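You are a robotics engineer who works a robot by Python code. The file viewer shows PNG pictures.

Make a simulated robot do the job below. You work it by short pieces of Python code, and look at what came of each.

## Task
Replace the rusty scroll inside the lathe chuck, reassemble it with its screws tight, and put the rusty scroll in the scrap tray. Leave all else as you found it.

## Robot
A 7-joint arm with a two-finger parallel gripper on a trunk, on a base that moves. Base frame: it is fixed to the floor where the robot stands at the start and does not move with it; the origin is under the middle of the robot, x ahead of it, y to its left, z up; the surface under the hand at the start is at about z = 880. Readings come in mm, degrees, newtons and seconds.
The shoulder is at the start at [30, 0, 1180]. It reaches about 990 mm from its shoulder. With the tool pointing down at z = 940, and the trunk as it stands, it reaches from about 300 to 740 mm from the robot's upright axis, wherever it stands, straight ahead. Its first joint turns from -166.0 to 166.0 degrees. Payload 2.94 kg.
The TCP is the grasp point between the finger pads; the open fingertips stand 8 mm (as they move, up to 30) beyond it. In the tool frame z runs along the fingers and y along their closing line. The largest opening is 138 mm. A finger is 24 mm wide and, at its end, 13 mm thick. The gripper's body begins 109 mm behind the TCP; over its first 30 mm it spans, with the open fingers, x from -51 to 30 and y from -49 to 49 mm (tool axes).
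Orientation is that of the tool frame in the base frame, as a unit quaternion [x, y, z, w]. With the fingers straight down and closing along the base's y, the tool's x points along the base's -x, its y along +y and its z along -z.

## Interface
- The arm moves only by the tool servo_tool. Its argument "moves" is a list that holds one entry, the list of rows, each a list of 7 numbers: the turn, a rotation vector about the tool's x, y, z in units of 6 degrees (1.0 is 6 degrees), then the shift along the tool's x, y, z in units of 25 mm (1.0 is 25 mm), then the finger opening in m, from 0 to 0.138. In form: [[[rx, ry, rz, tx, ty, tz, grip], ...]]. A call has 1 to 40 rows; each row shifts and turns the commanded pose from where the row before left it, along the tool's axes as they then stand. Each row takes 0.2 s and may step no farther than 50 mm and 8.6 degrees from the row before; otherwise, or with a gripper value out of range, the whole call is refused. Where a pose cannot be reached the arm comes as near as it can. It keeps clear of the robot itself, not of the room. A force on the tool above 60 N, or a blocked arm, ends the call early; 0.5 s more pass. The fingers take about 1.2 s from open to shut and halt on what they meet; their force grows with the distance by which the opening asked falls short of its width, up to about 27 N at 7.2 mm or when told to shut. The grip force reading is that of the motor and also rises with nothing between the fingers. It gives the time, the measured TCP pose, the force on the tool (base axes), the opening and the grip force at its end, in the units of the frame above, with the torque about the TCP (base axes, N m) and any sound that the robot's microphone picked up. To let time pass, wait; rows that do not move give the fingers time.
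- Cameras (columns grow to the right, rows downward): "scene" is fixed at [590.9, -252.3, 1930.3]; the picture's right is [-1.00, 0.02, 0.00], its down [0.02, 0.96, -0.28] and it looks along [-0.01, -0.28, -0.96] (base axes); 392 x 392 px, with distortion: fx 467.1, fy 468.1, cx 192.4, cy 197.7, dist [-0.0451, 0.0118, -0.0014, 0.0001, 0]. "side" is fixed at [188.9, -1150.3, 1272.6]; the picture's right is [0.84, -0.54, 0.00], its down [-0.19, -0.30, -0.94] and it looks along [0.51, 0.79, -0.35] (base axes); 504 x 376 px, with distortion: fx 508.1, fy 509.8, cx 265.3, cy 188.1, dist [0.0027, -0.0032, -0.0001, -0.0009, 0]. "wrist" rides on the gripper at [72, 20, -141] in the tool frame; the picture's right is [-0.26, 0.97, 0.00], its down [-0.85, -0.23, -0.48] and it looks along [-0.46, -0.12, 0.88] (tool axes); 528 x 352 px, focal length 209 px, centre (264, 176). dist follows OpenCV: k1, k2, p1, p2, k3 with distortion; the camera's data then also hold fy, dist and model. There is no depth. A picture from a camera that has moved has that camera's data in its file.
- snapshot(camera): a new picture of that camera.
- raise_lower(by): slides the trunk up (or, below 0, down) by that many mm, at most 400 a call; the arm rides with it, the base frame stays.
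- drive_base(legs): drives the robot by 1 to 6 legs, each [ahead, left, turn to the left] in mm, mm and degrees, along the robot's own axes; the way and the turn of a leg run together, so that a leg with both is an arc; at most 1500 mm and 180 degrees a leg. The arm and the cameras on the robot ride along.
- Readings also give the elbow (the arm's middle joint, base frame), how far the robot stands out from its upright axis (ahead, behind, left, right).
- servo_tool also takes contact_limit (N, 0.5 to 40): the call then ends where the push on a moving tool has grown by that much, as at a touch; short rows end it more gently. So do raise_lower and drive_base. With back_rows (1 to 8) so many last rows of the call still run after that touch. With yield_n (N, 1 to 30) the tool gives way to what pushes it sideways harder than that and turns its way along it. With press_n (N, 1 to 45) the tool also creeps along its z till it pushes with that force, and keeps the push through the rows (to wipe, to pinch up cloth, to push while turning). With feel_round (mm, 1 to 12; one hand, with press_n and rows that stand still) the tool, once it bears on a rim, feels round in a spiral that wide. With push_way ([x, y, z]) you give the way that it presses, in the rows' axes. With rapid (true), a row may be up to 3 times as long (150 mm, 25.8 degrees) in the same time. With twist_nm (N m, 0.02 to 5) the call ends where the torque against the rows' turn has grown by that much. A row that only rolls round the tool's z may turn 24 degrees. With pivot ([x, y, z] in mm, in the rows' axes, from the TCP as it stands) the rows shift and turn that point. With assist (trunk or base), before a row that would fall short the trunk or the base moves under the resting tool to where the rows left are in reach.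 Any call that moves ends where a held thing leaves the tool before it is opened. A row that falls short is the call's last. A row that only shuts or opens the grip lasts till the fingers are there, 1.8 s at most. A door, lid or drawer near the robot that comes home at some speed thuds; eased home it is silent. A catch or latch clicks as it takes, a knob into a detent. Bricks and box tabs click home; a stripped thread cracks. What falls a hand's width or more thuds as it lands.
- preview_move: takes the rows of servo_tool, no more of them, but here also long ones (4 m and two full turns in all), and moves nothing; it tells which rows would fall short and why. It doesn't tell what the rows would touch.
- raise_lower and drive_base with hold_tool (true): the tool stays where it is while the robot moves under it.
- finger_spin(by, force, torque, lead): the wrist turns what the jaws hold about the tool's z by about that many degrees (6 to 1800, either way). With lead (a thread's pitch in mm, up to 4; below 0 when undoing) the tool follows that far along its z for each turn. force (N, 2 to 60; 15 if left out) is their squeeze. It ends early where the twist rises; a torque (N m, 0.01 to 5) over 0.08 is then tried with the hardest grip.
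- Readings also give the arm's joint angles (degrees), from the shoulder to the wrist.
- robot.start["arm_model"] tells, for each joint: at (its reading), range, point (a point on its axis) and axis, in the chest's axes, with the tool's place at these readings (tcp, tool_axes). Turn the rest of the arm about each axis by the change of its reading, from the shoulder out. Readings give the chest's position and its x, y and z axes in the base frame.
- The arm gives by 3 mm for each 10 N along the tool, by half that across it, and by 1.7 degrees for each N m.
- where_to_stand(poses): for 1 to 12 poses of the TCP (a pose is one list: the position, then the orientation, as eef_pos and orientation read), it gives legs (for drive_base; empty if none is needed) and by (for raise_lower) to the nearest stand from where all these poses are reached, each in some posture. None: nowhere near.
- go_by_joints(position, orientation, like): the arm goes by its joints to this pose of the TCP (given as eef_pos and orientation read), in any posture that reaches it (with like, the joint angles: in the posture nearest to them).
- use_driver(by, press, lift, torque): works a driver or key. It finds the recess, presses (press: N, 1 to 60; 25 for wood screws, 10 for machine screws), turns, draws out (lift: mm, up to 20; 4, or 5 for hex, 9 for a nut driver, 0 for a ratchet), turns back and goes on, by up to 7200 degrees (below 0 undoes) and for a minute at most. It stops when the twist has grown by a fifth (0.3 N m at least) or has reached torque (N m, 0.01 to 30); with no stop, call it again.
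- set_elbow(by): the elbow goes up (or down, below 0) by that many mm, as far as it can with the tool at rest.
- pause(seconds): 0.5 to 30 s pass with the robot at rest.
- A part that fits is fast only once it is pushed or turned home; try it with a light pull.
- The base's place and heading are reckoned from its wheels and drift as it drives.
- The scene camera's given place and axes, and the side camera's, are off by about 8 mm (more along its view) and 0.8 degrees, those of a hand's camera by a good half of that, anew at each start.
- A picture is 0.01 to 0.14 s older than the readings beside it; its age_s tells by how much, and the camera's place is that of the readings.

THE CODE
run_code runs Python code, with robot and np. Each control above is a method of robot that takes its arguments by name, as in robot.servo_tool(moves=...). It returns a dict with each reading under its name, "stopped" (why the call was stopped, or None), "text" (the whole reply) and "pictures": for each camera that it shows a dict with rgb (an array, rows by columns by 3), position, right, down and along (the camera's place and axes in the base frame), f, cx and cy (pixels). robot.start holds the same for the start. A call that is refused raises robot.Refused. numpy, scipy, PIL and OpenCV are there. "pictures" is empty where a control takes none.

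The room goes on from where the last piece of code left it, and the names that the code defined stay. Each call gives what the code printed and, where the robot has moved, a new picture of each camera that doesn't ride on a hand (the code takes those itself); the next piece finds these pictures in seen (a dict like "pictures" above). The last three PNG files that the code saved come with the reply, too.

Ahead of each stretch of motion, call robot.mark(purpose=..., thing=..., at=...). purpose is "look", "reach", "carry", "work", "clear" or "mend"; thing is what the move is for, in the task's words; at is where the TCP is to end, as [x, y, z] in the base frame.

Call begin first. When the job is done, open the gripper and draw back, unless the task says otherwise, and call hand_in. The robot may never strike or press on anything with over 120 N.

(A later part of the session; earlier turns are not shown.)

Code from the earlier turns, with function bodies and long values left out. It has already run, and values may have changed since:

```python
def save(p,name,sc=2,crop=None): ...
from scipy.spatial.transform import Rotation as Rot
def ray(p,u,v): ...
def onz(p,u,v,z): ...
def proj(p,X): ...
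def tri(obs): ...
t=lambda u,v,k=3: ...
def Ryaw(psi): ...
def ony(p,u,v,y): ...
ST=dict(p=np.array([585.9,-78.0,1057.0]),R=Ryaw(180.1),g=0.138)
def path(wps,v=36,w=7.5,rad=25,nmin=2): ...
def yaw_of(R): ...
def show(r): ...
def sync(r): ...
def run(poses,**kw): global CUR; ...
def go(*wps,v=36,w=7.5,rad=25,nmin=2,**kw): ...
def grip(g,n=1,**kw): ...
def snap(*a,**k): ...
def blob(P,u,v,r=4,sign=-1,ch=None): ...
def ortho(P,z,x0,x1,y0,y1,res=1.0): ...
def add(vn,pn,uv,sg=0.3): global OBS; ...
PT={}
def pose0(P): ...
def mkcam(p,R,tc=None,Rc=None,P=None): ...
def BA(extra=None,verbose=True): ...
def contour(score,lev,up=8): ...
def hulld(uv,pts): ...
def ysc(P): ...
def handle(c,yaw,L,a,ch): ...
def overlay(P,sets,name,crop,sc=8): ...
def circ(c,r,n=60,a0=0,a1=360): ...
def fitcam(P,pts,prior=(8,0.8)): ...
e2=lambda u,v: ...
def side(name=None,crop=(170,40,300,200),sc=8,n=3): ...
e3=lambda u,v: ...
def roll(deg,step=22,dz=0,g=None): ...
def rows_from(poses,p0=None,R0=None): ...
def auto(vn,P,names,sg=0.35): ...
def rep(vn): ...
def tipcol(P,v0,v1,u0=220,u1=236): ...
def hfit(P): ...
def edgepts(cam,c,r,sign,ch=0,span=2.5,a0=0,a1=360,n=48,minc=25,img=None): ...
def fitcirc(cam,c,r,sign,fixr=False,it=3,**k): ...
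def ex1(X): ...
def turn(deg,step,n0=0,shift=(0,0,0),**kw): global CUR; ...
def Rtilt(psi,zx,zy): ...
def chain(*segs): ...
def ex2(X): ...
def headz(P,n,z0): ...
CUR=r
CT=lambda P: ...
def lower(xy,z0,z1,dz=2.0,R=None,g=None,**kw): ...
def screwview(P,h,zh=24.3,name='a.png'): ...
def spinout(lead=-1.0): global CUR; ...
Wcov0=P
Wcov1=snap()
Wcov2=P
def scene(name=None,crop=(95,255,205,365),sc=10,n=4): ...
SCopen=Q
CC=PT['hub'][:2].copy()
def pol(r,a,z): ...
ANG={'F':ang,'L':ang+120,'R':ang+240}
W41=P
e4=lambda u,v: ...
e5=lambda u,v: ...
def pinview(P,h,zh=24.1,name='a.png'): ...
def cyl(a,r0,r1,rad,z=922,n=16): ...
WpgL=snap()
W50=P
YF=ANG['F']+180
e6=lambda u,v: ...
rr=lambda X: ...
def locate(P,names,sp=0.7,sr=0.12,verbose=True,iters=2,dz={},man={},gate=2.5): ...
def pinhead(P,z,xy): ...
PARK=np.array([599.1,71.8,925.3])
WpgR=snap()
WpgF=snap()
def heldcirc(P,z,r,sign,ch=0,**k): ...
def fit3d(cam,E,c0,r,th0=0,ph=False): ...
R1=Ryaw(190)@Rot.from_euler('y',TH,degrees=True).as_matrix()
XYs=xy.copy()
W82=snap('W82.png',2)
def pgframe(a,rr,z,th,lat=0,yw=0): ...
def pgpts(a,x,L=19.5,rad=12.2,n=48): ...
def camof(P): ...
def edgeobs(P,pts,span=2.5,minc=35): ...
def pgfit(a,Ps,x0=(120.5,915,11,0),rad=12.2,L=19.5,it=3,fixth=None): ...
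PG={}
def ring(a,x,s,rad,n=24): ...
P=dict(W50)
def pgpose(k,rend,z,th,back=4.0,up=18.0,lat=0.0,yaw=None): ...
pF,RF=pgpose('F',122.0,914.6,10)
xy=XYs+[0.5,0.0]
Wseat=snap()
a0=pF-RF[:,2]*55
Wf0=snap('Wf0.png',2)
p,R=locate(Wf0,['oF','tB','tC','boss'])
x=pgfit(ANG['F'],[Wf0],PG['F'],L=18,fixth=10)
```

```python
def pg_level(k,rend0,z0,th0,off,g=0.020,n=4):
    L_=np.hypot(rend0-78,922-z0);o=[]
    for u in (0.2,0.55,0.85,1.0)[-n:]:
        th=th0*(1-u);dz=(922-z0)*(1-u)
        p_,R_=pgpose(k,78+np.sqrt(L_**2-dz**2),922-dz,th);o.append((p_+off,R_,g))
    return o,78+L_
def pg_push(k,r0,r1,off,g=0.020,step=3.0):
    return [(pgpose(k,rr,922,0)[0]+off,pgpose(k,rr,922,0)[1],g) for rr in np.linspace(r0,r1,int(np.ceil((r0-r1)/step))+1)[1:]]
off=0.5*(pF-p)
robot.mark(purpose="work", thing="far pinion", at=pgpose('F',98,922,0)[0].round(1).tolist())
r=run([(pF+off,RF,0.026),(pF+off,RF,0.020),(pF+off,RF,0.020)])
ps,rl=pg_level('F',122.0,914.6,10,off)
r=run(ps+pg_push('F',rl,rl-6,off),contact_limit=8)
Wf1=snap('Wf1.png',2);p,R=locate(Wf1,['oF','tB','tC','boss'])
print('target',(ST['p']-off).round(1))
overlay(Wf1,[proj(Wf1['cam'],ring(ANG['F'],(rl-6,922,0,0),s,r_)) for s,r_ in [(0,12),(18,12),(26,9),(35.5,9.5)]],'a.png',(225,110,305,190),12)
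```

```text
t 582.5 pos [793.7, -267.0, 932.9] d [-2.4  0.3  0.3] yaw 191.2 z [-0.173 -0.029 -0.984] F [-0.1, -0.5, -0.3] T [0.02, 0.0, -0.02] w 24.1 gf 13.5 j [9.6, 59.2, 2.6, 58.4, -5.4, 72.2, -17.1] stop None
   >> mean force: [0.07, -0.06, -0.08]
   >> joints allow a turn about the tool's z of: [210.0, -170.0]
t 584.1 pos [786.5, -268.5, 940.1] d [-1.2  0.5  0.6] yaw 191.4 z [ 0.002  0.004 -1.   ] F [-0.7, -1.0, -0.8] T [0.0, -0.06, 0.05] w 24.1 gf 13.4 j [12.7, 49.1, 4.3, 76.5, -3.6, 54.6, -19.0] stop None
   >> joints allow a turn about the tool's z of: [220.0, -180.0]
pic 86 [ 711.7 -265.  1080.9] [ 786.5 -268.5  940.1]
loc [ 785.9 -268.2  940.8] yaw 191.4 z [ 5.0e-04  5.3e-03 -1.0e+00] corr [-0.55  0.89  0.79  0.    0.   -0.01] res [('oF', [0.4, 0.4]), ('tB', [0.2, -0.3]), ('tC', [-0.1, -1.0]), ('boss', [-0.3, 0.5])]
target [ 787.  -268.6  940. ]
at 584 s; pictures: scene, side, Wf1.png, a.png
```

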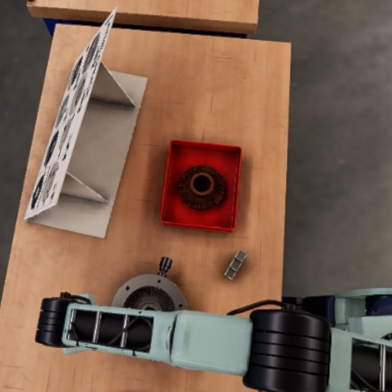

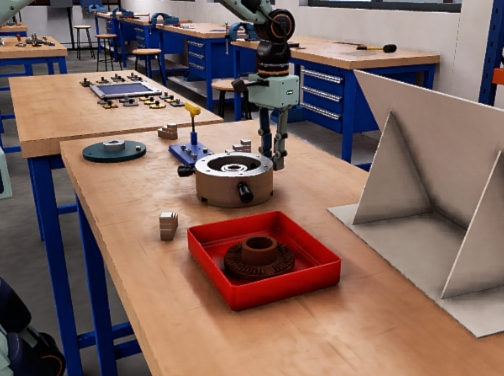

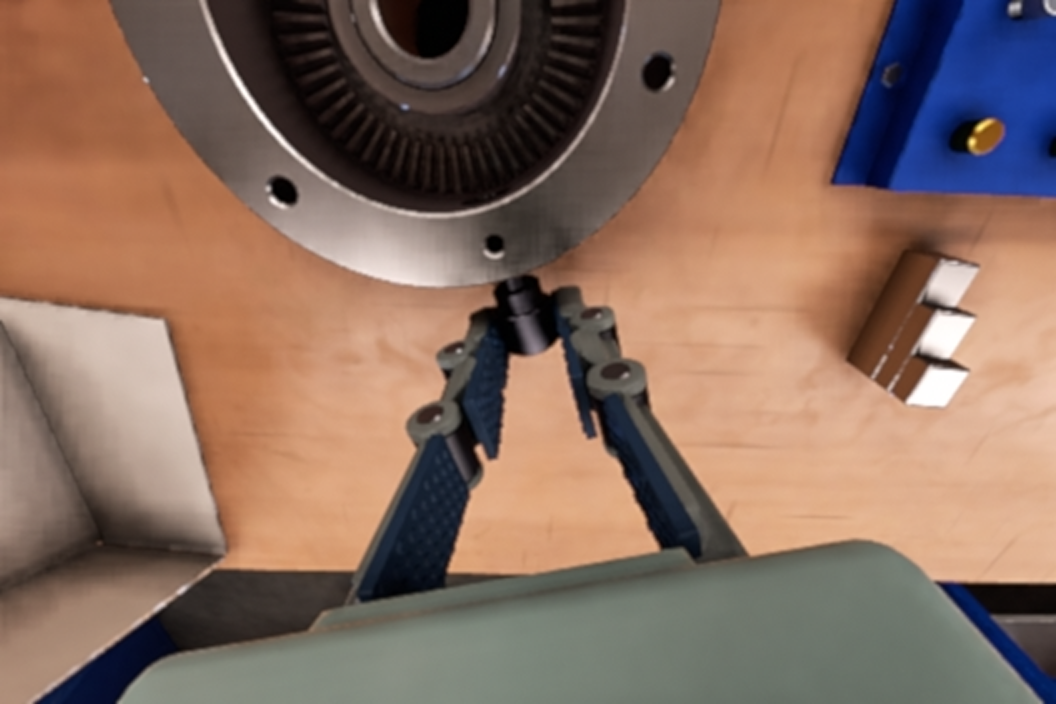

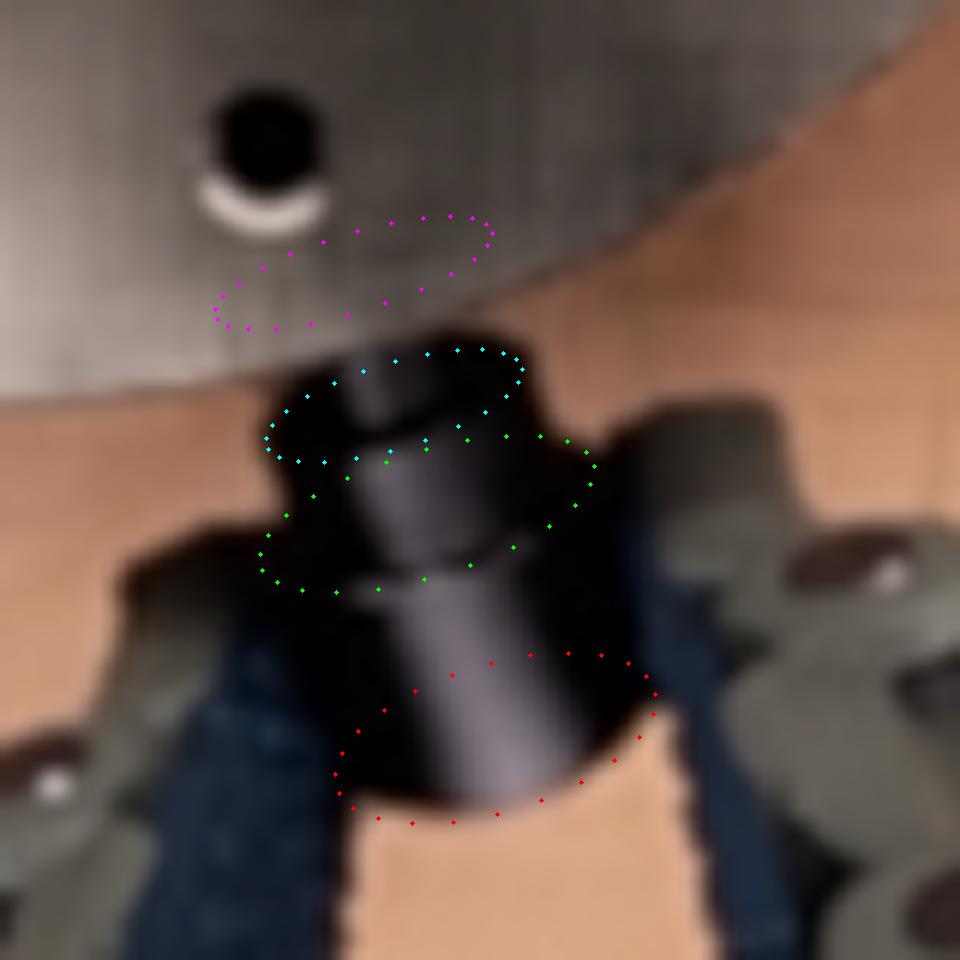

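```python
r=run(pg_push('F',rl-6,95.0,off),contact_limit=8)
Wf2=snap('Wf2.png',2);p,R=locate(Wf2,['oF','tB','tC','boss'])
print('r tcp',np.hypot(*(p[:2]-CC)))
overlay(Wf2,[proj(Wf2['cam'],ring(ANG['F'],(98.2,922,0,0),s,r_)) for s,r_ in [(0,12),(18,12)]],'a.png',(225,90,305,190),10)
save(WpgF,'b.png',10,(225,90,305,190))
```

```text
t 586.5 pos [768.7, -271.6, 939.8] d [2.2 1.6 0.3] yaw 191.4 z [ 0.012  0.005 -1.   ] F [3.3, 0.1, -0.8] T [0.03, 0.0, -0.02] w 24.1 gf 13.6 j [13.7, 46.3, 4.4, 81.9, -3.5, 51.4, -19.8] stop stopped in row 8: the force on the tool changed by as much as was asked; the commanded pose now lies on the row's line, as far along as the tool got
   >> joints allow a turn about the tool's z of: [230.0, -180.0]
   >> stopped in row 8: the force on the tool changed by as much as was asked; the commanded pose now lies on the row's line, as far along as the tool got
pic 87 [ 693.7 -267.2 1081.4] [ 768.7 -271.6  939.8]
loc [ 768.2 -272.2  941. ] yaw 191.5 z [ 0.011   0.0061 -0.9999] corr [-1.   -0.51  0.55  0.01 -0.    0.1 ] res [('oF', [-0.2, 0.1]), ('tB', [0.4, -0.8]), ('tC', [-0.0, -0.2]), ('boss', [-0.3, 0.8])]
r tcp 93.49879633418654
at 586 s; pictures: scene, side, Wf2.png, a.png, b.png
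```

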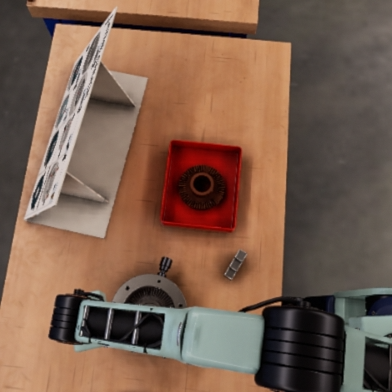

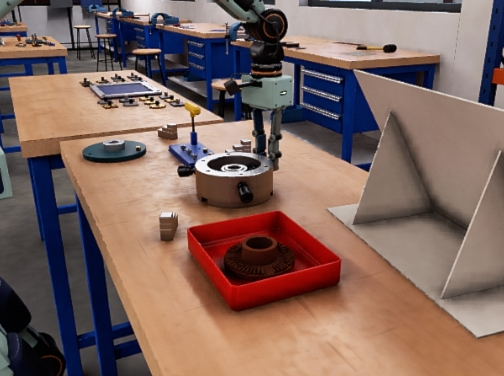

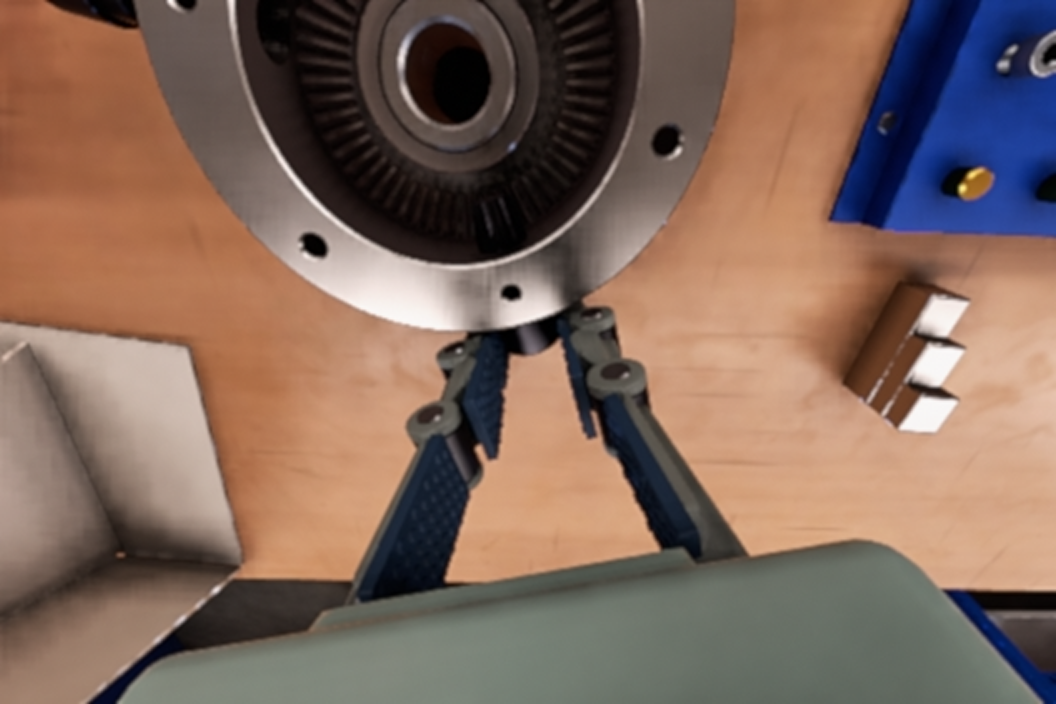

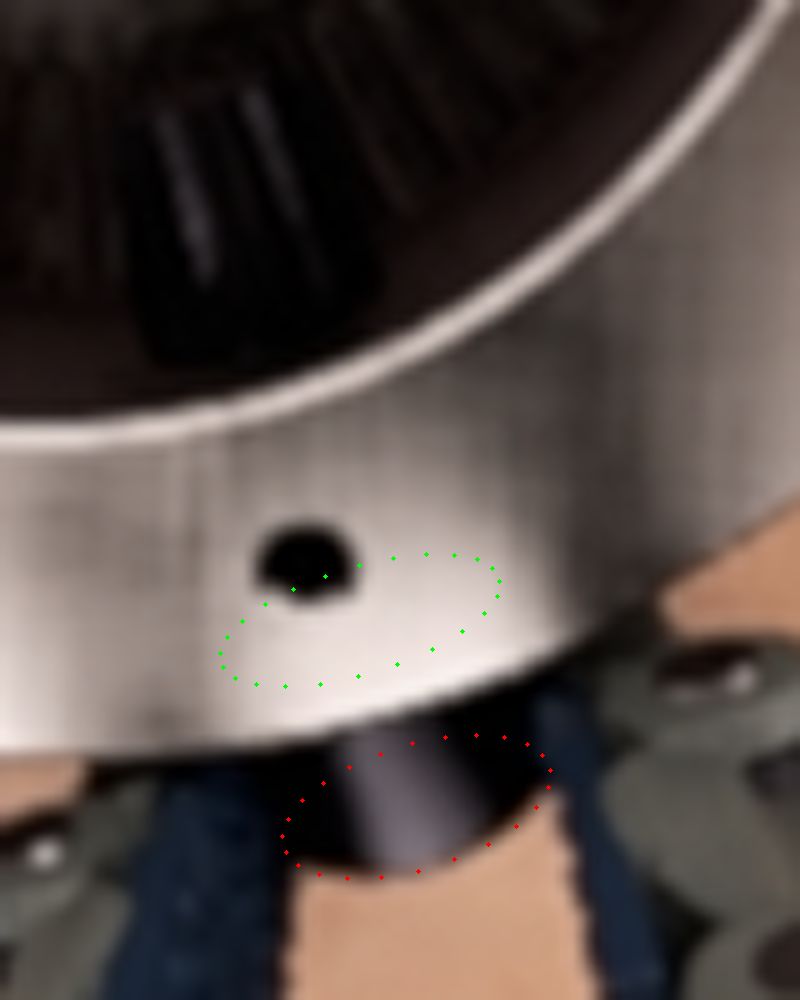

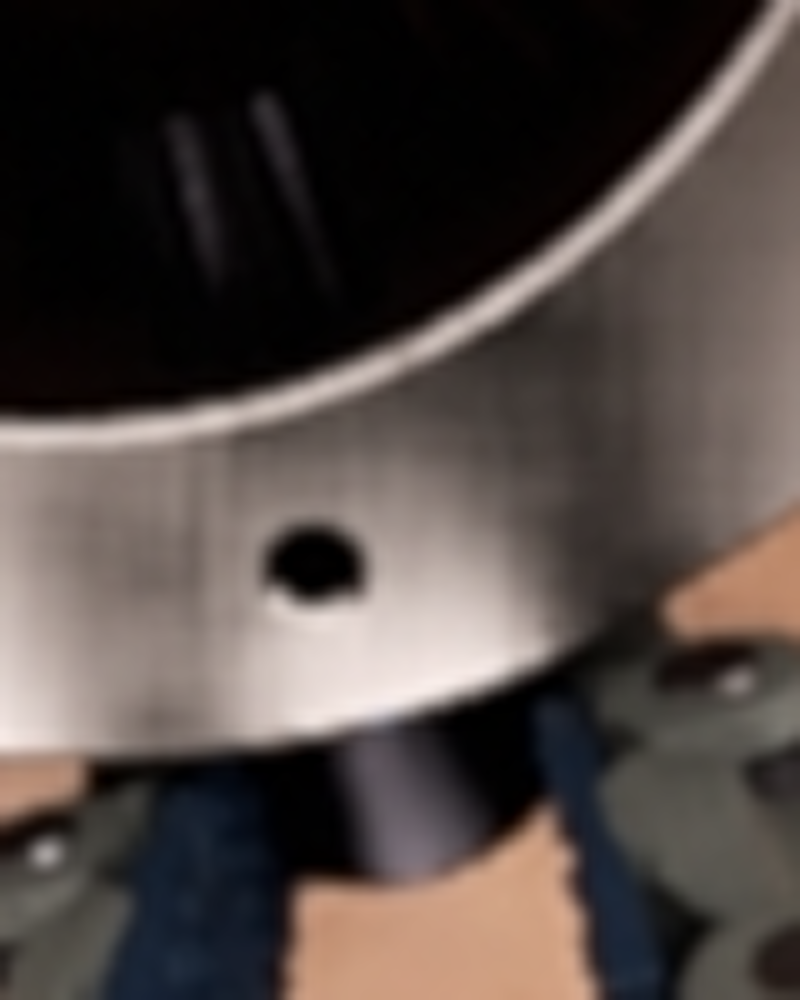

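```python
robot.mark(purpose="clear", thing="far pinion", at=pol(95,ANG['F'],985).round(1).tolist())
pc,Rc=pgpose('F',98.6,922,0);pc=pc+off
# after the touch the commanded pose lies on the push line; keep my own lateral/height figures
rr=np.hypot(*(np.array(CUR['eef_pos'][:2])-CC));ST['p'],ST['R']=pgpose('F',97.2,922,0);ST['p']=ST['p']+off
r=run([(pc,Rc,0.030),(pc,Rc,0.034),(pc+[0,0,1],Rc,0.034)])
pL,RL=pgpose('L',122.4,914.3,10,lat=-0.6)
robot.mark(purpose="reach", thing="left pinion", at=pL.round(1).tolist())
a0=pL-RL[:,2]*58
r=go((np.array([*ST['p'][:2],998]),None,34),(a0+[0,0,7],RL,34),(pL-RL[:,2]*22,RL,34),(pL,RL,34),v=26,rad=22)
Wl0=snap('Wl0.png',2);p,R=locate(Wl0,['oL','tA','tB','boss','b1'])
print('target',pL.round(1),RL[:,2].round(4))
x=pgfit(ANG['L'],[Wl0],PG['L'],L=18,fixth=10)
P=dict(Wl0);P['rgb']=np.clip((Wl0['rgb']/255.)**0.6*255,0,255).astype(np.uint8)
overlay(P,[proj(Wl0['cam'],ring(ANG['L'],(122.4,914.3,10,-0.6),s,r_)) for s,r_ in [(0,12),(18,12),(26,9),(35.5,9.5)]],'a.png',(225,135,305,215),12)
```

```text
t 587.3 pos [770.5, -271.5, 942.0] d [0.4 1.  1.5] yaw 191.5 z [ 0.002  0.004 -1.   ] F [0.4, 0.6, 0.4] T [-0.03, 0.0, 0.0] w 33.4 gf 0.0 j [13.5, 46.8, 4.4, 81.0, -3.6, 52.4, -19.6] stop None
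   >> joints allow a turn about the tool's z of: [230.0, -180.0]
t 590.7 pos [598.5, -197.4, 933.3] d [1.8 1.7 0.6] yaw 131.2 z [ 0.112 -0.125 -0.986] F [-0.2, 0.2, -0.1] T [-0.01, 0.03, -0.01] w 33.4 gf 0.1 j [-11.9, 24.2, -13.2, 128.1, -5.0, 21.9, 53.4] stop None
   >> joints allow a turn about the tool's z of: [180.0, -280.0]
pic 88 [ 550.6 -115.1 1060.2] [ 598.5 -197.4  933.3]
loc [ 597.4 -197.7  932.6] yaw 131.4 z [ 0.1105 -0.1256 -0.9859] corr [-0.88  0.54 -0.67 -0.1   0.09  0.14] res [('oL', [0.1, -0.0]), ('tA', [-0.1, -0.0]), ('boss', [0.2, 0.3]), ('b1', [-0.4, -0.5])]
target [ 596.7 -199.1  932.7] [ 0.1147 -0.1303 -0.9848]
fit [ 200.3 1031.8   10.   -16.9] rad 2.4 [41] rms 0.33
at 591 s; pictures: scene, side, Wl0.png, a.png
```

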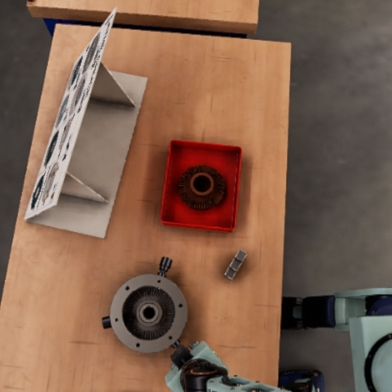

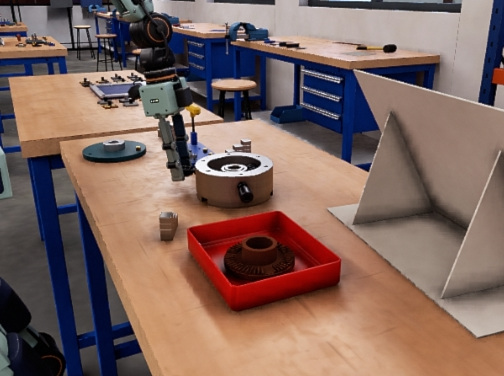

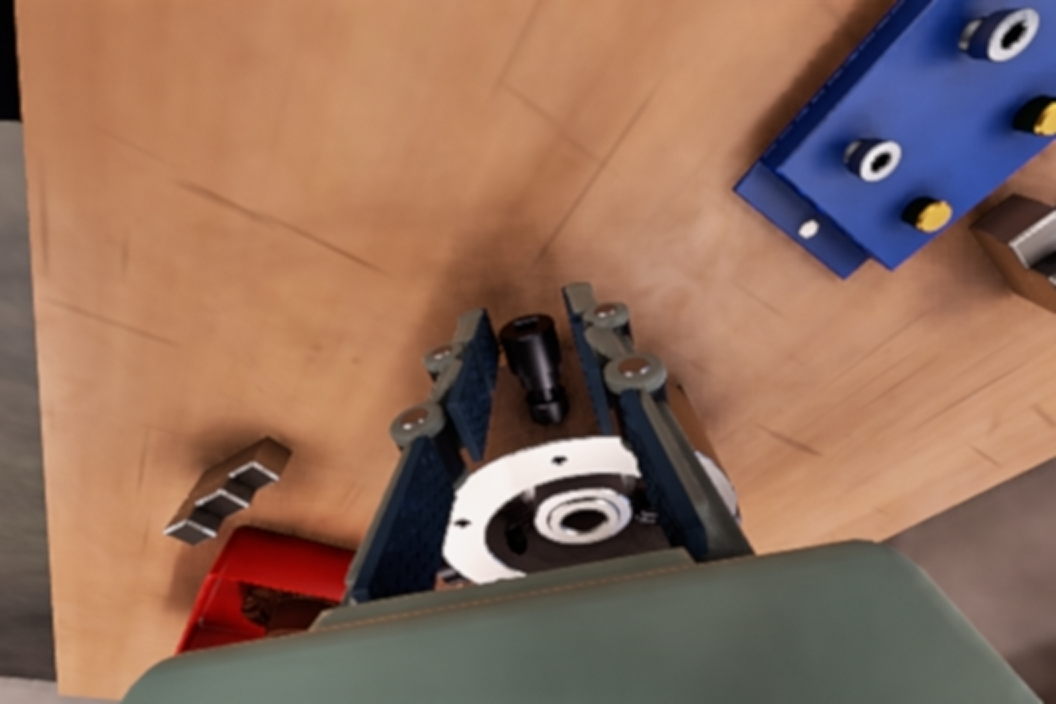

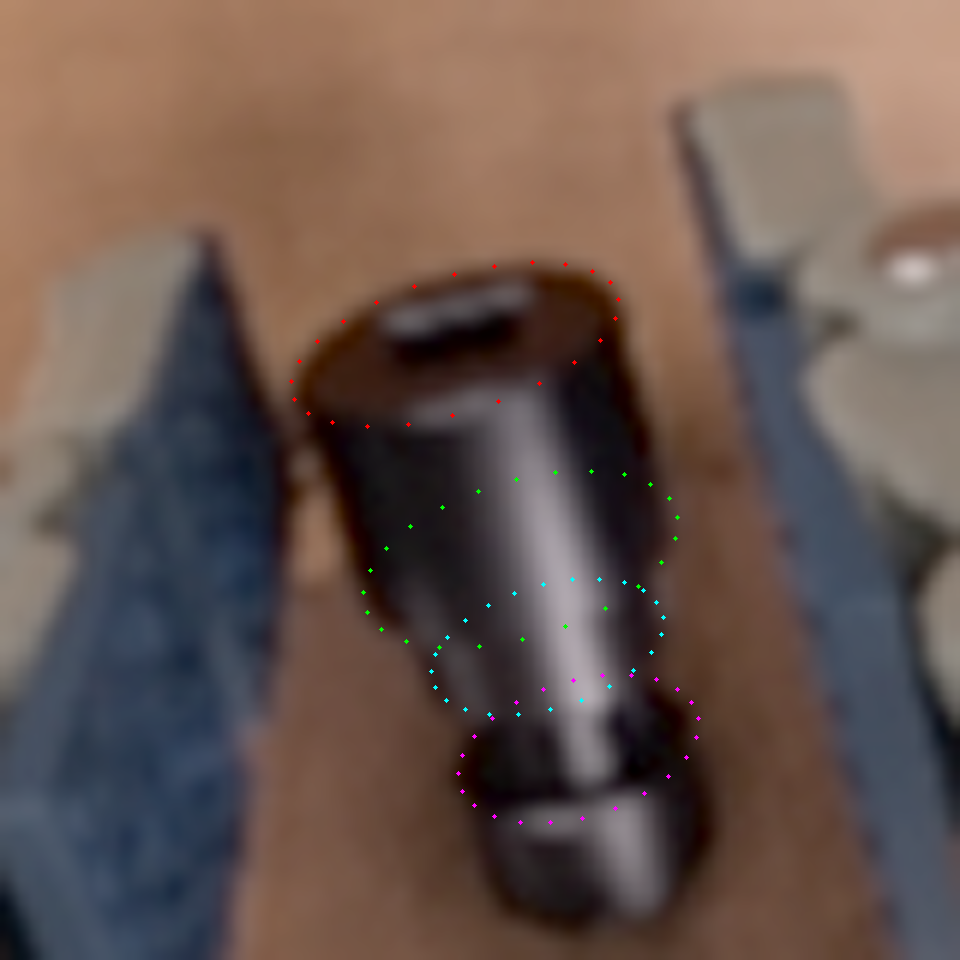

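```python
off=0.55*(pL-p)
robot.mark(purpose="work", thing="left pinion", at=pgpose('L',98,922,0)[0].round(1).tolist())
r=run([(pL+off,RL,0.026),(pL+off,RL,0.020),(pL+off,RL,0.020)])
ps,rl=pg_level('L',122.4,914.3,10,off)
r=run(ps+pg_push('L',rl,95.0,off),contact_limit=8)
Wl2=snap('Wl2.png',2);p,R=locate(Wl2,['oL','tA','tB','boss','b1'])
print('r tcp',np.hypot(*(p[:2]-CC)),'lat',(p[:2]-CC)@[-np.sin(np.radians(ANG['L'])),np.cos(np.radians(ANG['L']))])
overlay(Wl2,[proj(Wl2['cam'],ring(ANG['L'],(98.2,922,0,0),s,r_)) for s,r_ in [(0,12),(18,12)]],'a.png',(225,135,305,235),10)
save(WpgL,'b.png',10,(225,135,305,235))
```

```text
t 592.2 pos [596.4, -199.2, 932.2] d [ 0.1  0.7 -0.6] yaw 131.3 z [ 0.113 -0.123 -0.986] F [0.4, -0.2, 0.0] T [0.04, 0.04, 0.02] w 24.4 gf 12.7 j [-11.7, 24.1, -13.1, 128.3, -4.9, 21.6, 53.2] stop None
   >> mean force: [-0.47, 0.05, 0.11]
   >> joints allow a turn about the tool's z of: [180.0, -280.0]
t 595.2 pos [615.2, -220.4, 940.7] d [-0.9  2.8  0.6] yaw 131.5 z [-0.006  0.007 -1.   ] F [-4.3, 6.0, 1.3] T [0.09, 0.05, -0.01] w 23.8 gf 12.7 j [3.9, 27.7, -4.6, 117.8, 4.3, 35.1, 37.0] stop None
   >> joints allow a turn about the tool's z of: [180.0, -270.0]
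pic 89 [ 581.2 -153.8 1081. ] [ 615.2 -220.4  940.7]
loc [ 614.  -220.1  939.3] yaw 131.6 z [-0.0075  0.0061 -1.    ] corr [-0.18  0.14 -0.71 -0.04  0.1   0.12] res [('oL', [0.2, 0.1]), ('tB', [0.2, 0.1]), ('boss', [0.0, -0.2]), ('b1', [-0.5, -0.2])]
r tcp 94.45135522739413 lat 0.2835328895853365
at 595 s; pictures: scene, side, Wl2.png, a.png, b.png
```

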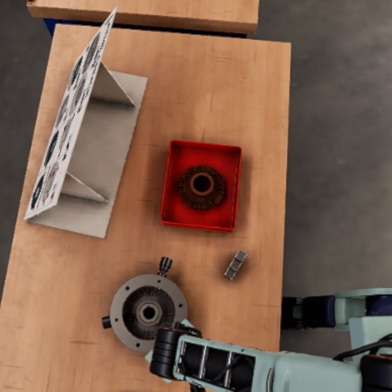

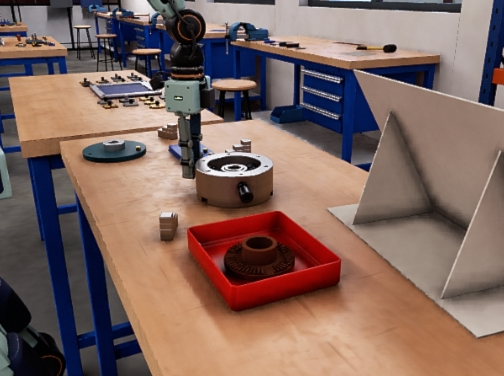

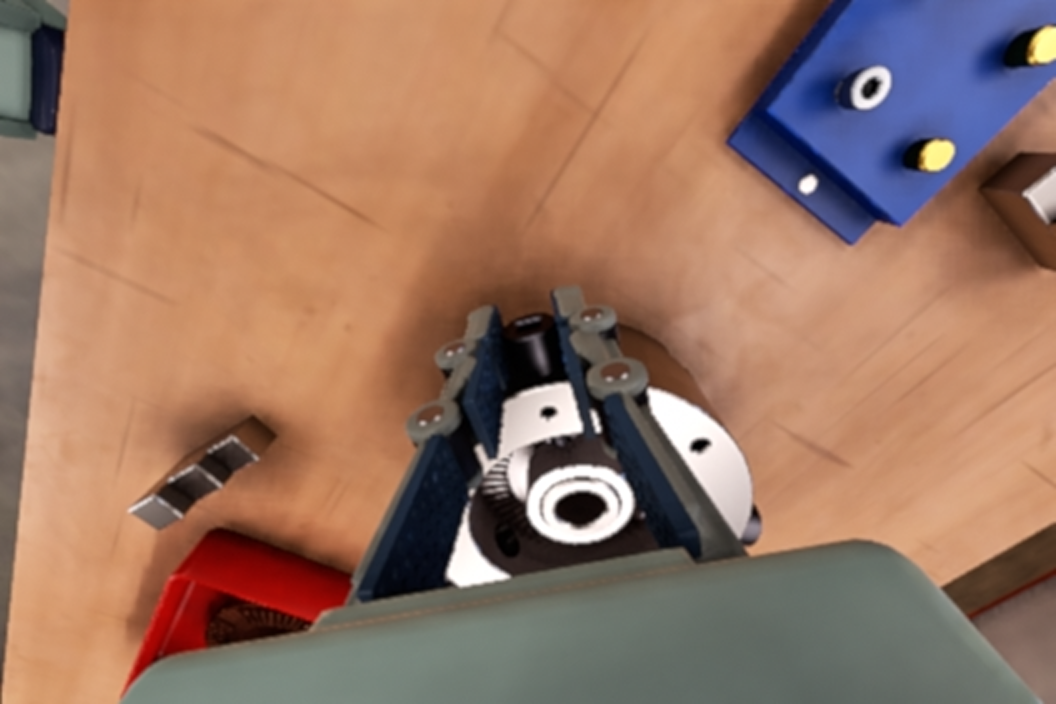

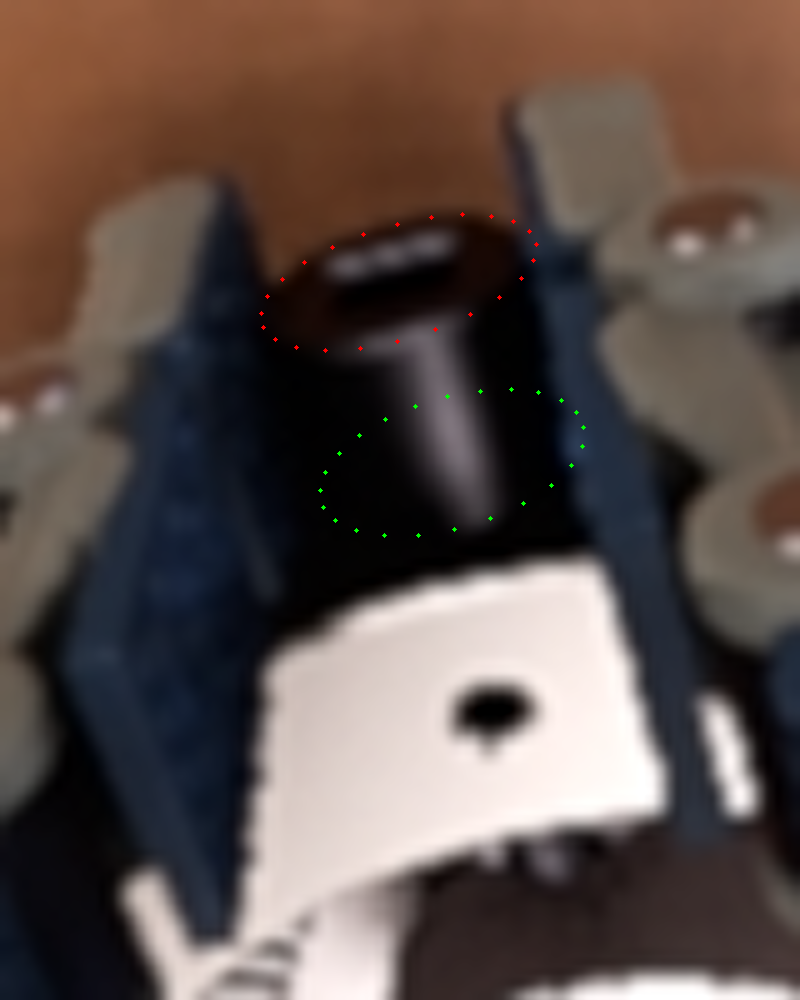

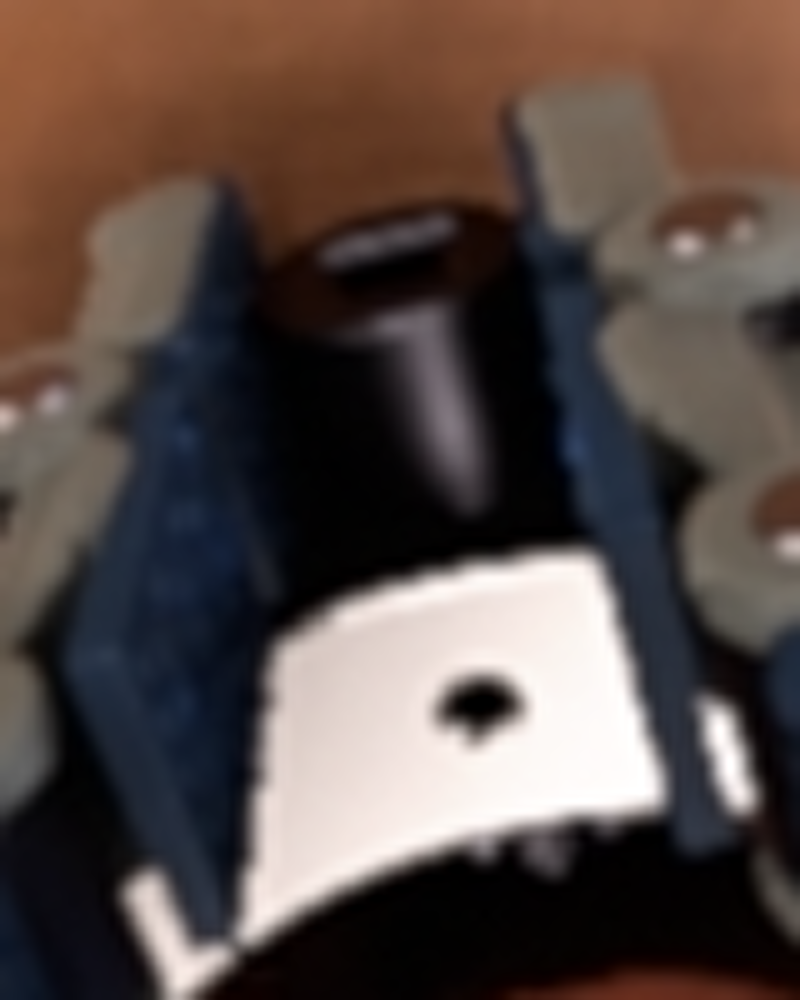

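```python
robot.mark(purpose="clear", thing="left pinion", at=pol(95,ANG['L'],998).round(1).tolist())
pc,Rc=pgpose('L',98.0,922,0);pc=pc+off
p1_=pgpose('L',97.2,922,0)[0]+off
r=run([(p1_,Rc,0.030),(pc,Rc,0.034),(pc+[0,0,1],Rc,0.034)])
pR,RR=pgpose('R',120.6,914.7,10,lat=0.3)
robot.mark(purpose="reach", thing="right pinion", at=pR.round(1).tolist())
a0=pR-RR[:,2]*58
r=go((np.array([*ST['p'][:2],1000]),None,34),(a0+[0,0,9],RR,34),(pR-RR[:,2]*22,RR,34),(pR,RR,34),v=26,rad=22)
Wr0=snap('Wr0.png',2);p,R=locate(Wr0,['oR','tA','tC','boss'])
print('target',pR.round(1),RR[:,2].round(4))
P=dict(Wr0);P['rgb']=np.clip((Wr0['rgb']/255.)**0.6*255,0,255).astype(np.uint8)
overlay(P,[proj(Wr0['cam'],ring(ANG['R'],(120.6,914.7,10,0.3),s,r_)) for s,r_ in [(0,12),(18,12),(26,9),(35.5,9.5)]],'a.png',(225,135,305,215),12)
```

```text
t 596.1 pos [613.9, -220.4, 941.2] d [-0.2  0.6  0.1] yaw 131.5 z [ 0.001  0.006 -1.   ] F [0.6, -0.5, -0.2] T [0.02, 0.03, 0.01] w 33.5 gf 0.1 j [3.9, 27.3, -4.6, 118.2, 4.4, 34.5, 37.0] stop None
   >> joints allow a turn about the tool's z of: [180.0, -270.0]
t 601.2 pos [640.2, -403.8, 932.4] d [ 1.6  0.6 -0.7] yaw 251.3 z [ 0.061  0.169 -0.984] F [-0.5, -0.7, 0.2] T [0.03, -0.03, 0.0] w 33.5 gf 0.1 j [48.3, 40.5, 19.6, 98.8, -3.6, 44.8, -101.6] stop None
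   >> joints allow a turn about the tool's z of: [320.0, -110.0]
pic 90 [ 590.4 -489.1 1058.9] [ 640.2 -403.8  932.4]
loc [ 639.9 -404.6  931.5] yaw 251.4 z [ 0.0611  0.1664 -0.9842] corr [-0.48 -0.35 -1.21 -0.1  -0.06  0.06] res [('oR', [0.1, 0.3]), ('tA', [-0.0, -1.3]), ('tC', [-0.0, 0.3]), ('boss', [-0.1, -0.3])]
target [ 638.6 -404.4  933.1] [ 0.0555  0.1645 -0.9848]
at 601 s; pictures: scene, side, Wr0.png, a.png
```

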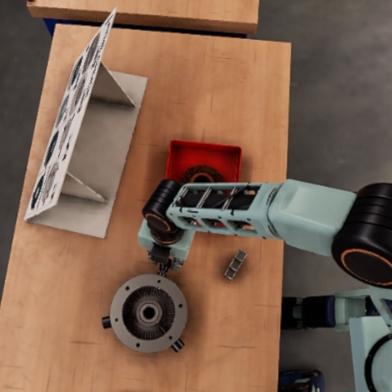

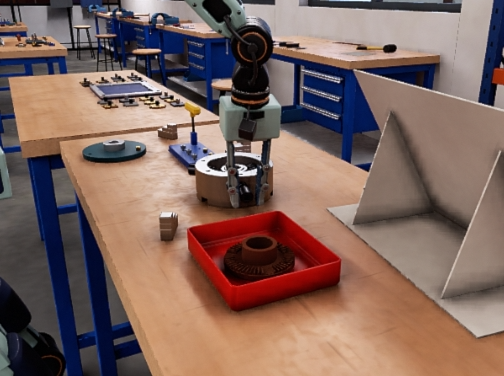

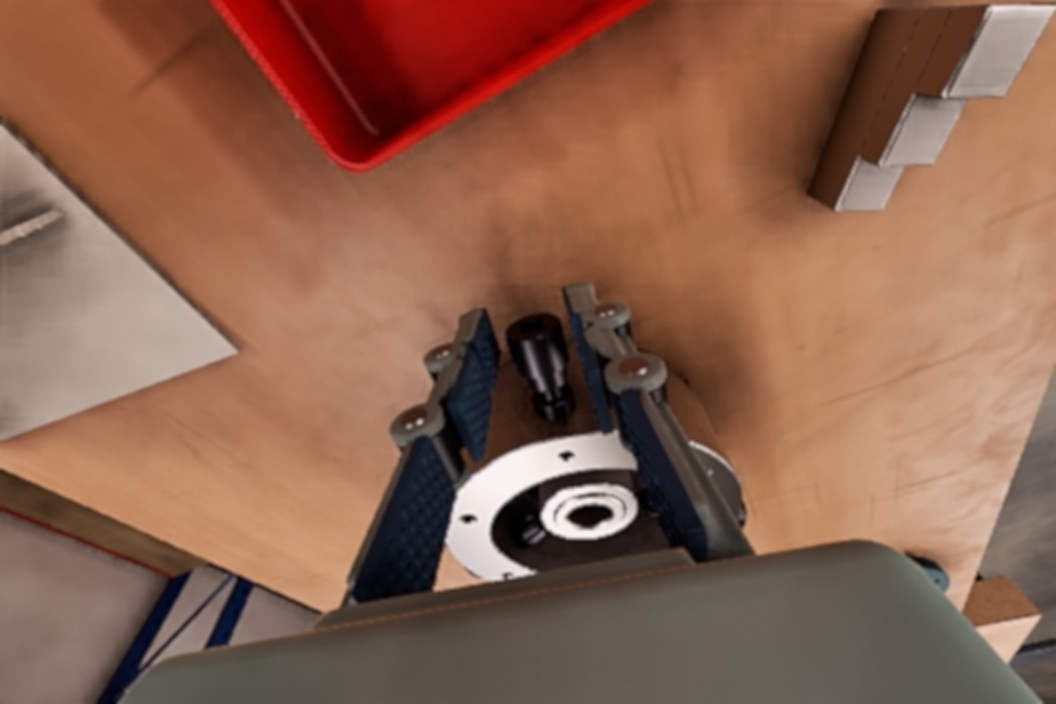

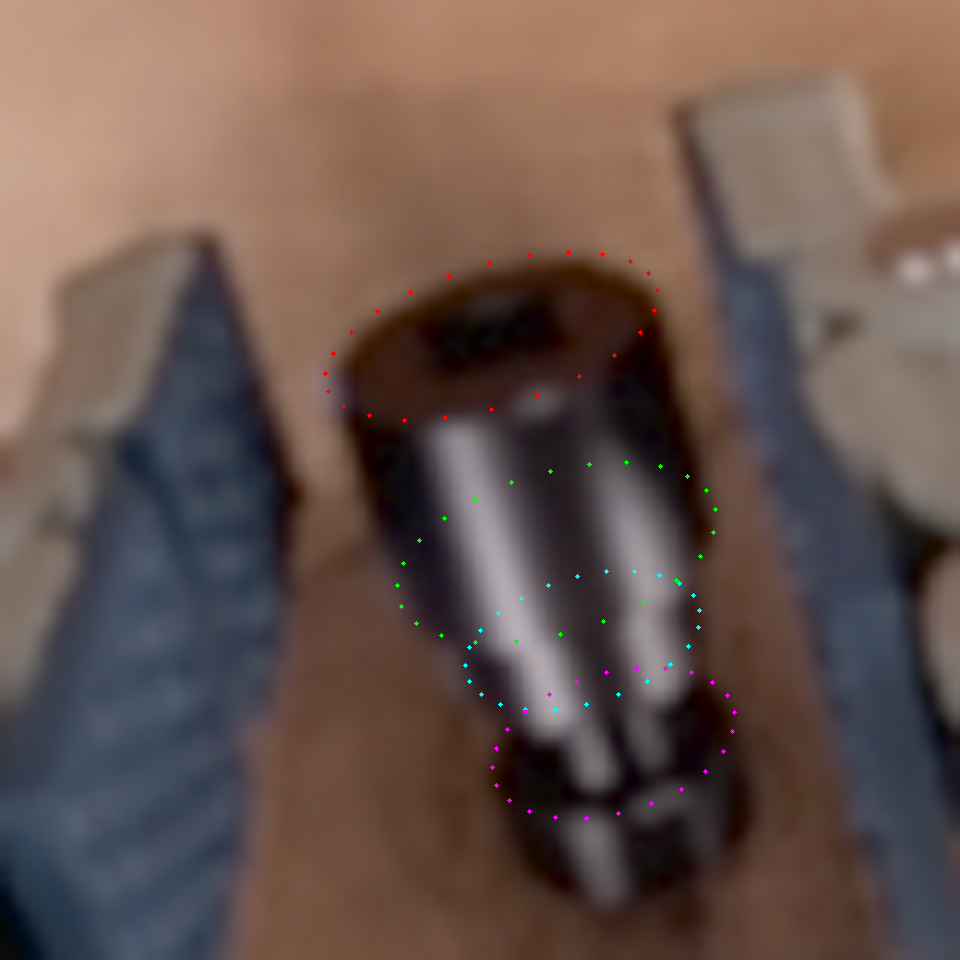

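```python
off=0.6*(pR-p)
robot.mark(purpose="work", thing="right pinion", at=pgpose('R',98,922,0)[0].round(1).tolist())
r=run([(pR+off,RR,0.026),(pR+off,RR,0.020),(pR+off,RR,0.020)])
ps,rl=pg_level('R',120.6,914.7,10,off)
r=run(ps+pg_push('R',rl,95.0,off),contact_limit=8)
Wr2=snap('Wr2.png',2);p,R=locate(Wr2,['oR','tA','tC','boss'])
print('r tcp',np.hypot(*(p[:2]-CC)),'lat',(p[:2]-CC)@[-np.sin(np.radians(ANG['R'])),np.cos(np.radians(ANG['R']))])
overlay(Wr2,[proj(Wr2['cam'],ring(ANG['R'],(98.2,922,0,0),s,r_)) for s,r_ in [(0,12),(18,12)]],'a.png',(225,135,305,235),10)
save(WpgR,'b.png',10,(225,135,305,235))
```

```text
t 602.0 pos [638.5, -404.3, 932.6] d [ 0.7 -0.1 -1.5] yaw 251.3 z [ 0.061  0.169 -0.984] F [0.2, 0.4, -0.2] T [-0.02, -0.01, 0.01] w 24.0 gf 13.6 j [48.5, 40.3, 19.6, 99.0, -3.6, 44.9, -101.6] stop None
   >> mean force: [0.27, -0.43, 0.16]
   >> joints allow a turn about the tool's z of: [320.0, -110.0]
t 605.5 pos [644.5, -381.7, 941.2] d [-2.2 -4.9  0.2] yaw 251.0 z [ 0.001 -0.002 -1.   ] F [0.7, -3.7, 0.2] T [-0.06, 0.02, -0.05] w 24.0 gf 13.2 j [35.6, 36.4, 13.0, 102.2, -11.4, 42.5, -87.6] stop stopped in row 13: the force on the tool changed by as much as was asked; the commanded pose now lies on the row's line, as far along as the tool got
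   >> joints allow a turn about the tool's z of: [310.0, -120.0]
   >> stopped in row 13: the force on the tool changed by as much as was asked; the commanded pose now lies on the row's line, as far along as the tool got
pic 91 [ 603.1 -443.5 1080.2] [ 644.5 -381.7  941.2]
loc [ 645.3 -381.8  940.3] yaw 250.9 z [ 2.e-04 -9.e-04 -1.e+00] corr [ 0.22  0.1   0.08  0.04  0.08 -0.14] res [('oR', [0.1, -0.0]), ('tA', [0.1, 0.4]), ('tC', [-0.0, -2.3]), ('boss', [-0.3, 0.3])]
r tcp 96.280396844007 lat -0.5806771985846295
at 605 s; pictures: scene, side, Wr2.png, a.png, b.png
```

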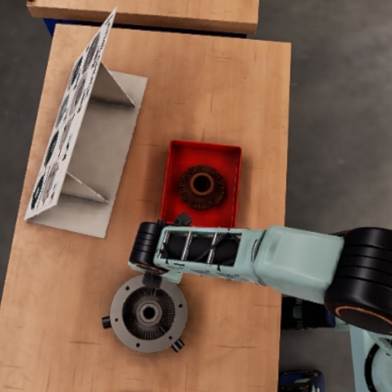

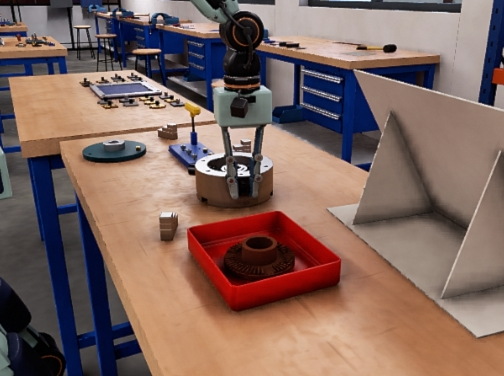

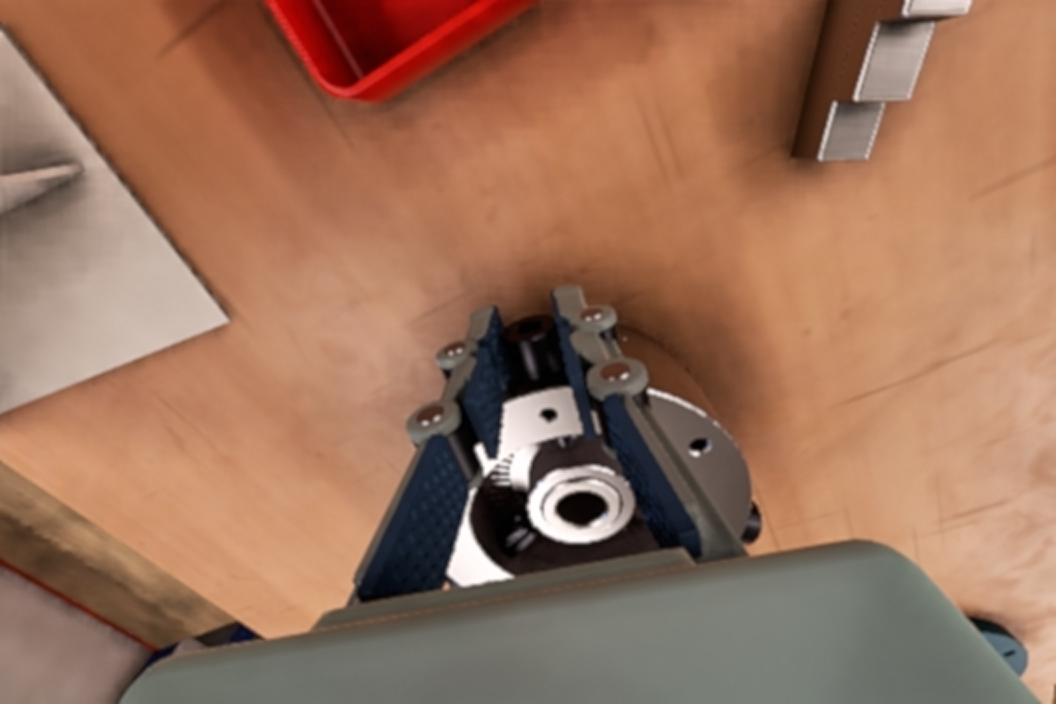

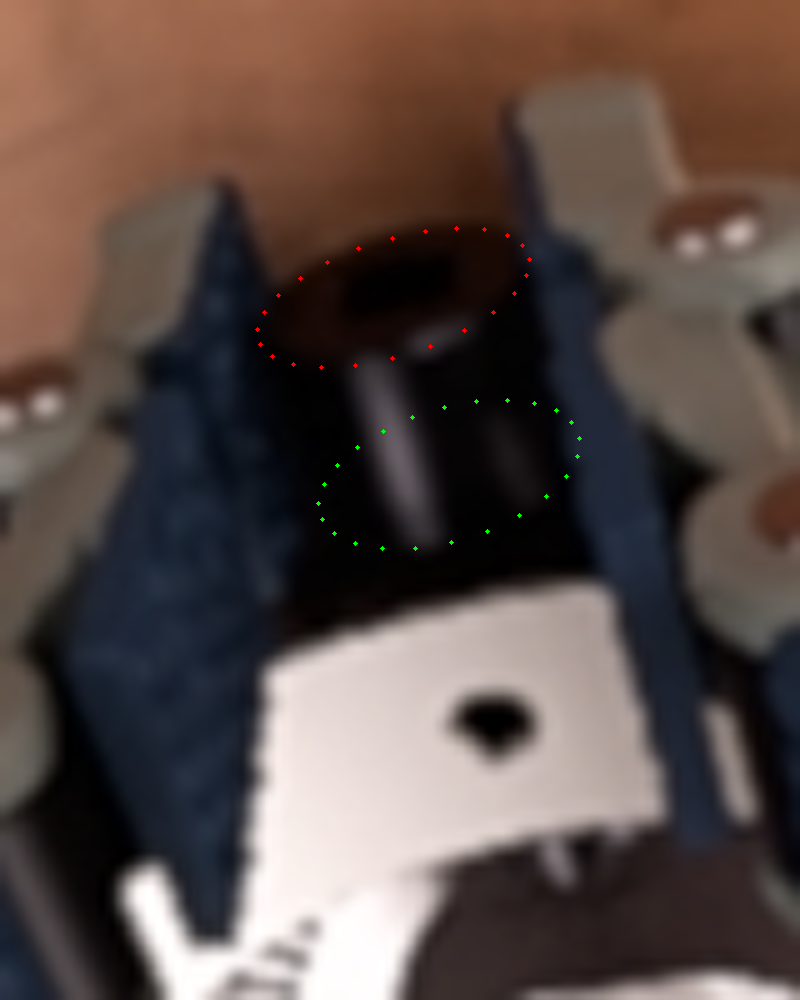

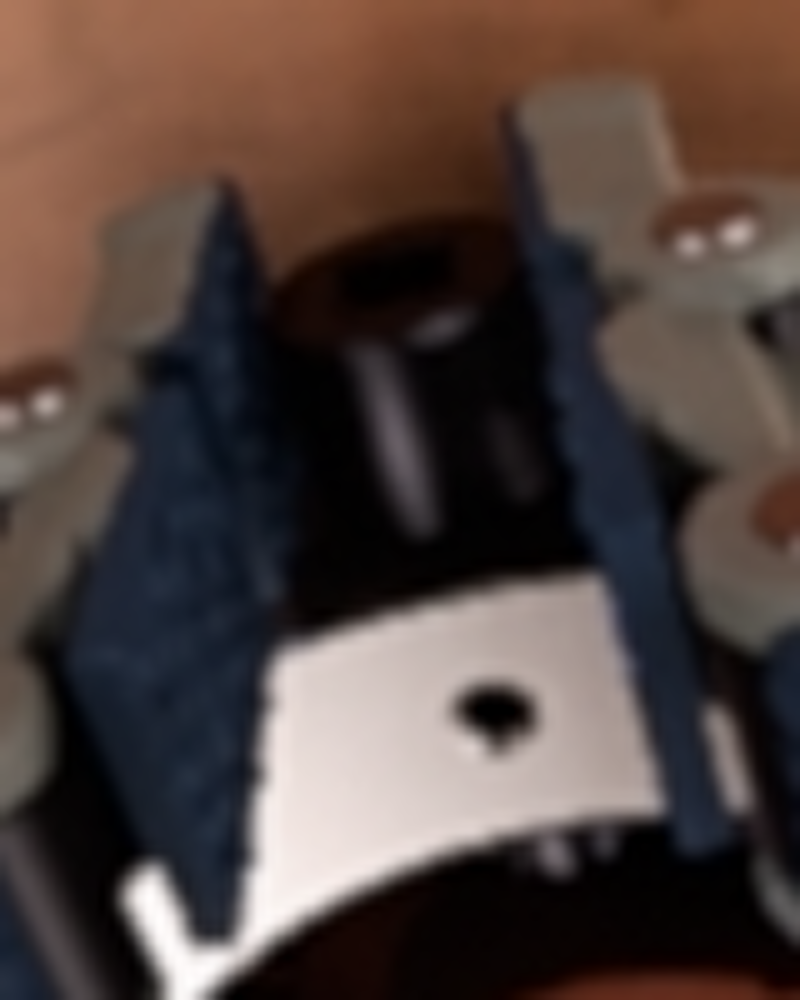

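```python
dR=np.array([np.cos(np.radians(ANG['R'])),np.sin(np.radians(ANG['R'])),0])
base_,Rc=pgpose('R',98.0,922,0);base_=base_+off
s=(np.array(CUR['eef_pos'])-base_)@dR;print('along',s)
ST['p']=base_+dR*(s-1.0);ST['R']=Rc
robot.mark(purpose="clear", thing="right pinion", at=pol(95,ANG['R'],1000).round(1).tolist())
pc=ST['p']+dR*0.8
r=run([(ST['p']+dR*0.3,Rc,0.030),(pc,Rc,0.034),(pc+[0,0,1],Rc,0.034)])
robot.mark(purpose="reach", thing="pin", at=list(map(float,PARK)))
PK=np.array(PARK,float)
r=go((np.array([*ST['p'][:2],1005]),None,34),([PK[0],PK[1]-10,1005],243,22),(PK+[0,0,28],243,22),(PK+[0,0,1.5],243,22),v=34,rad=30)
Wp0=snap('Wp0.png',2);p,R=locate(Wp0,['chub','cA','cB','b2'])
print(pinhead(Wp0,902.2,PK[:2]))
pinview(Wp0,PT['cC'])
```

```text
along 2.31678861154986
t 606.8 pos [643.8, -379.7, 942.1] d [-1.3  2.   0.1] yaw 251.4 z [-0.001  0.004 -1.   ] F [0.6, 0.1, -0.9] T [0.01, -0.02, 0.04] w 34.3 gf 0.0 j [36.0, 36.3, 13.4, 102.2, -11.2, 42.8, -88.3] stop None
   >> joints allow a turn about the tool's z of: [310.0, -120.0]
t 611.0 pos [598.4, 72.4, 927.1] d [-0.7  0.6  0.3] yaw 243.1 z [-0.002  0.003 -1.   ] F [0.3, -0.2, -0.5] T [0.0, 0.03, -0.02] w 22.9 gf 0.0 j [-15.7, 35.1, 18.3, 108.9, -16.4, 38.5, -19.2] stop None
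   >> joints allow a turn about the tool's z of: [250.0, -190.0]
pic 92 [ 548.2   16.4 1068.2] [598.4  72.4 927.1]
loc [598.5  71.8 926.6] yaw 243.1 z [-0.002   0.0035 -1.    ] corr [ 0.15 -0.44 -0.57 -0.01  0.02 -0.  ] res [('chub', [-0.8, -0.4]), ('cA', [0.3, 0.2]), ('b2', [0.1, 0.1])]
(array([599.41152362,  71.96800098, 902.2       ]), np.float64(5.6891356995079665), np.float64(0.12141859598676863), 48)
at 611 s; pictures: scene, side, Wp0.png, a.png
```

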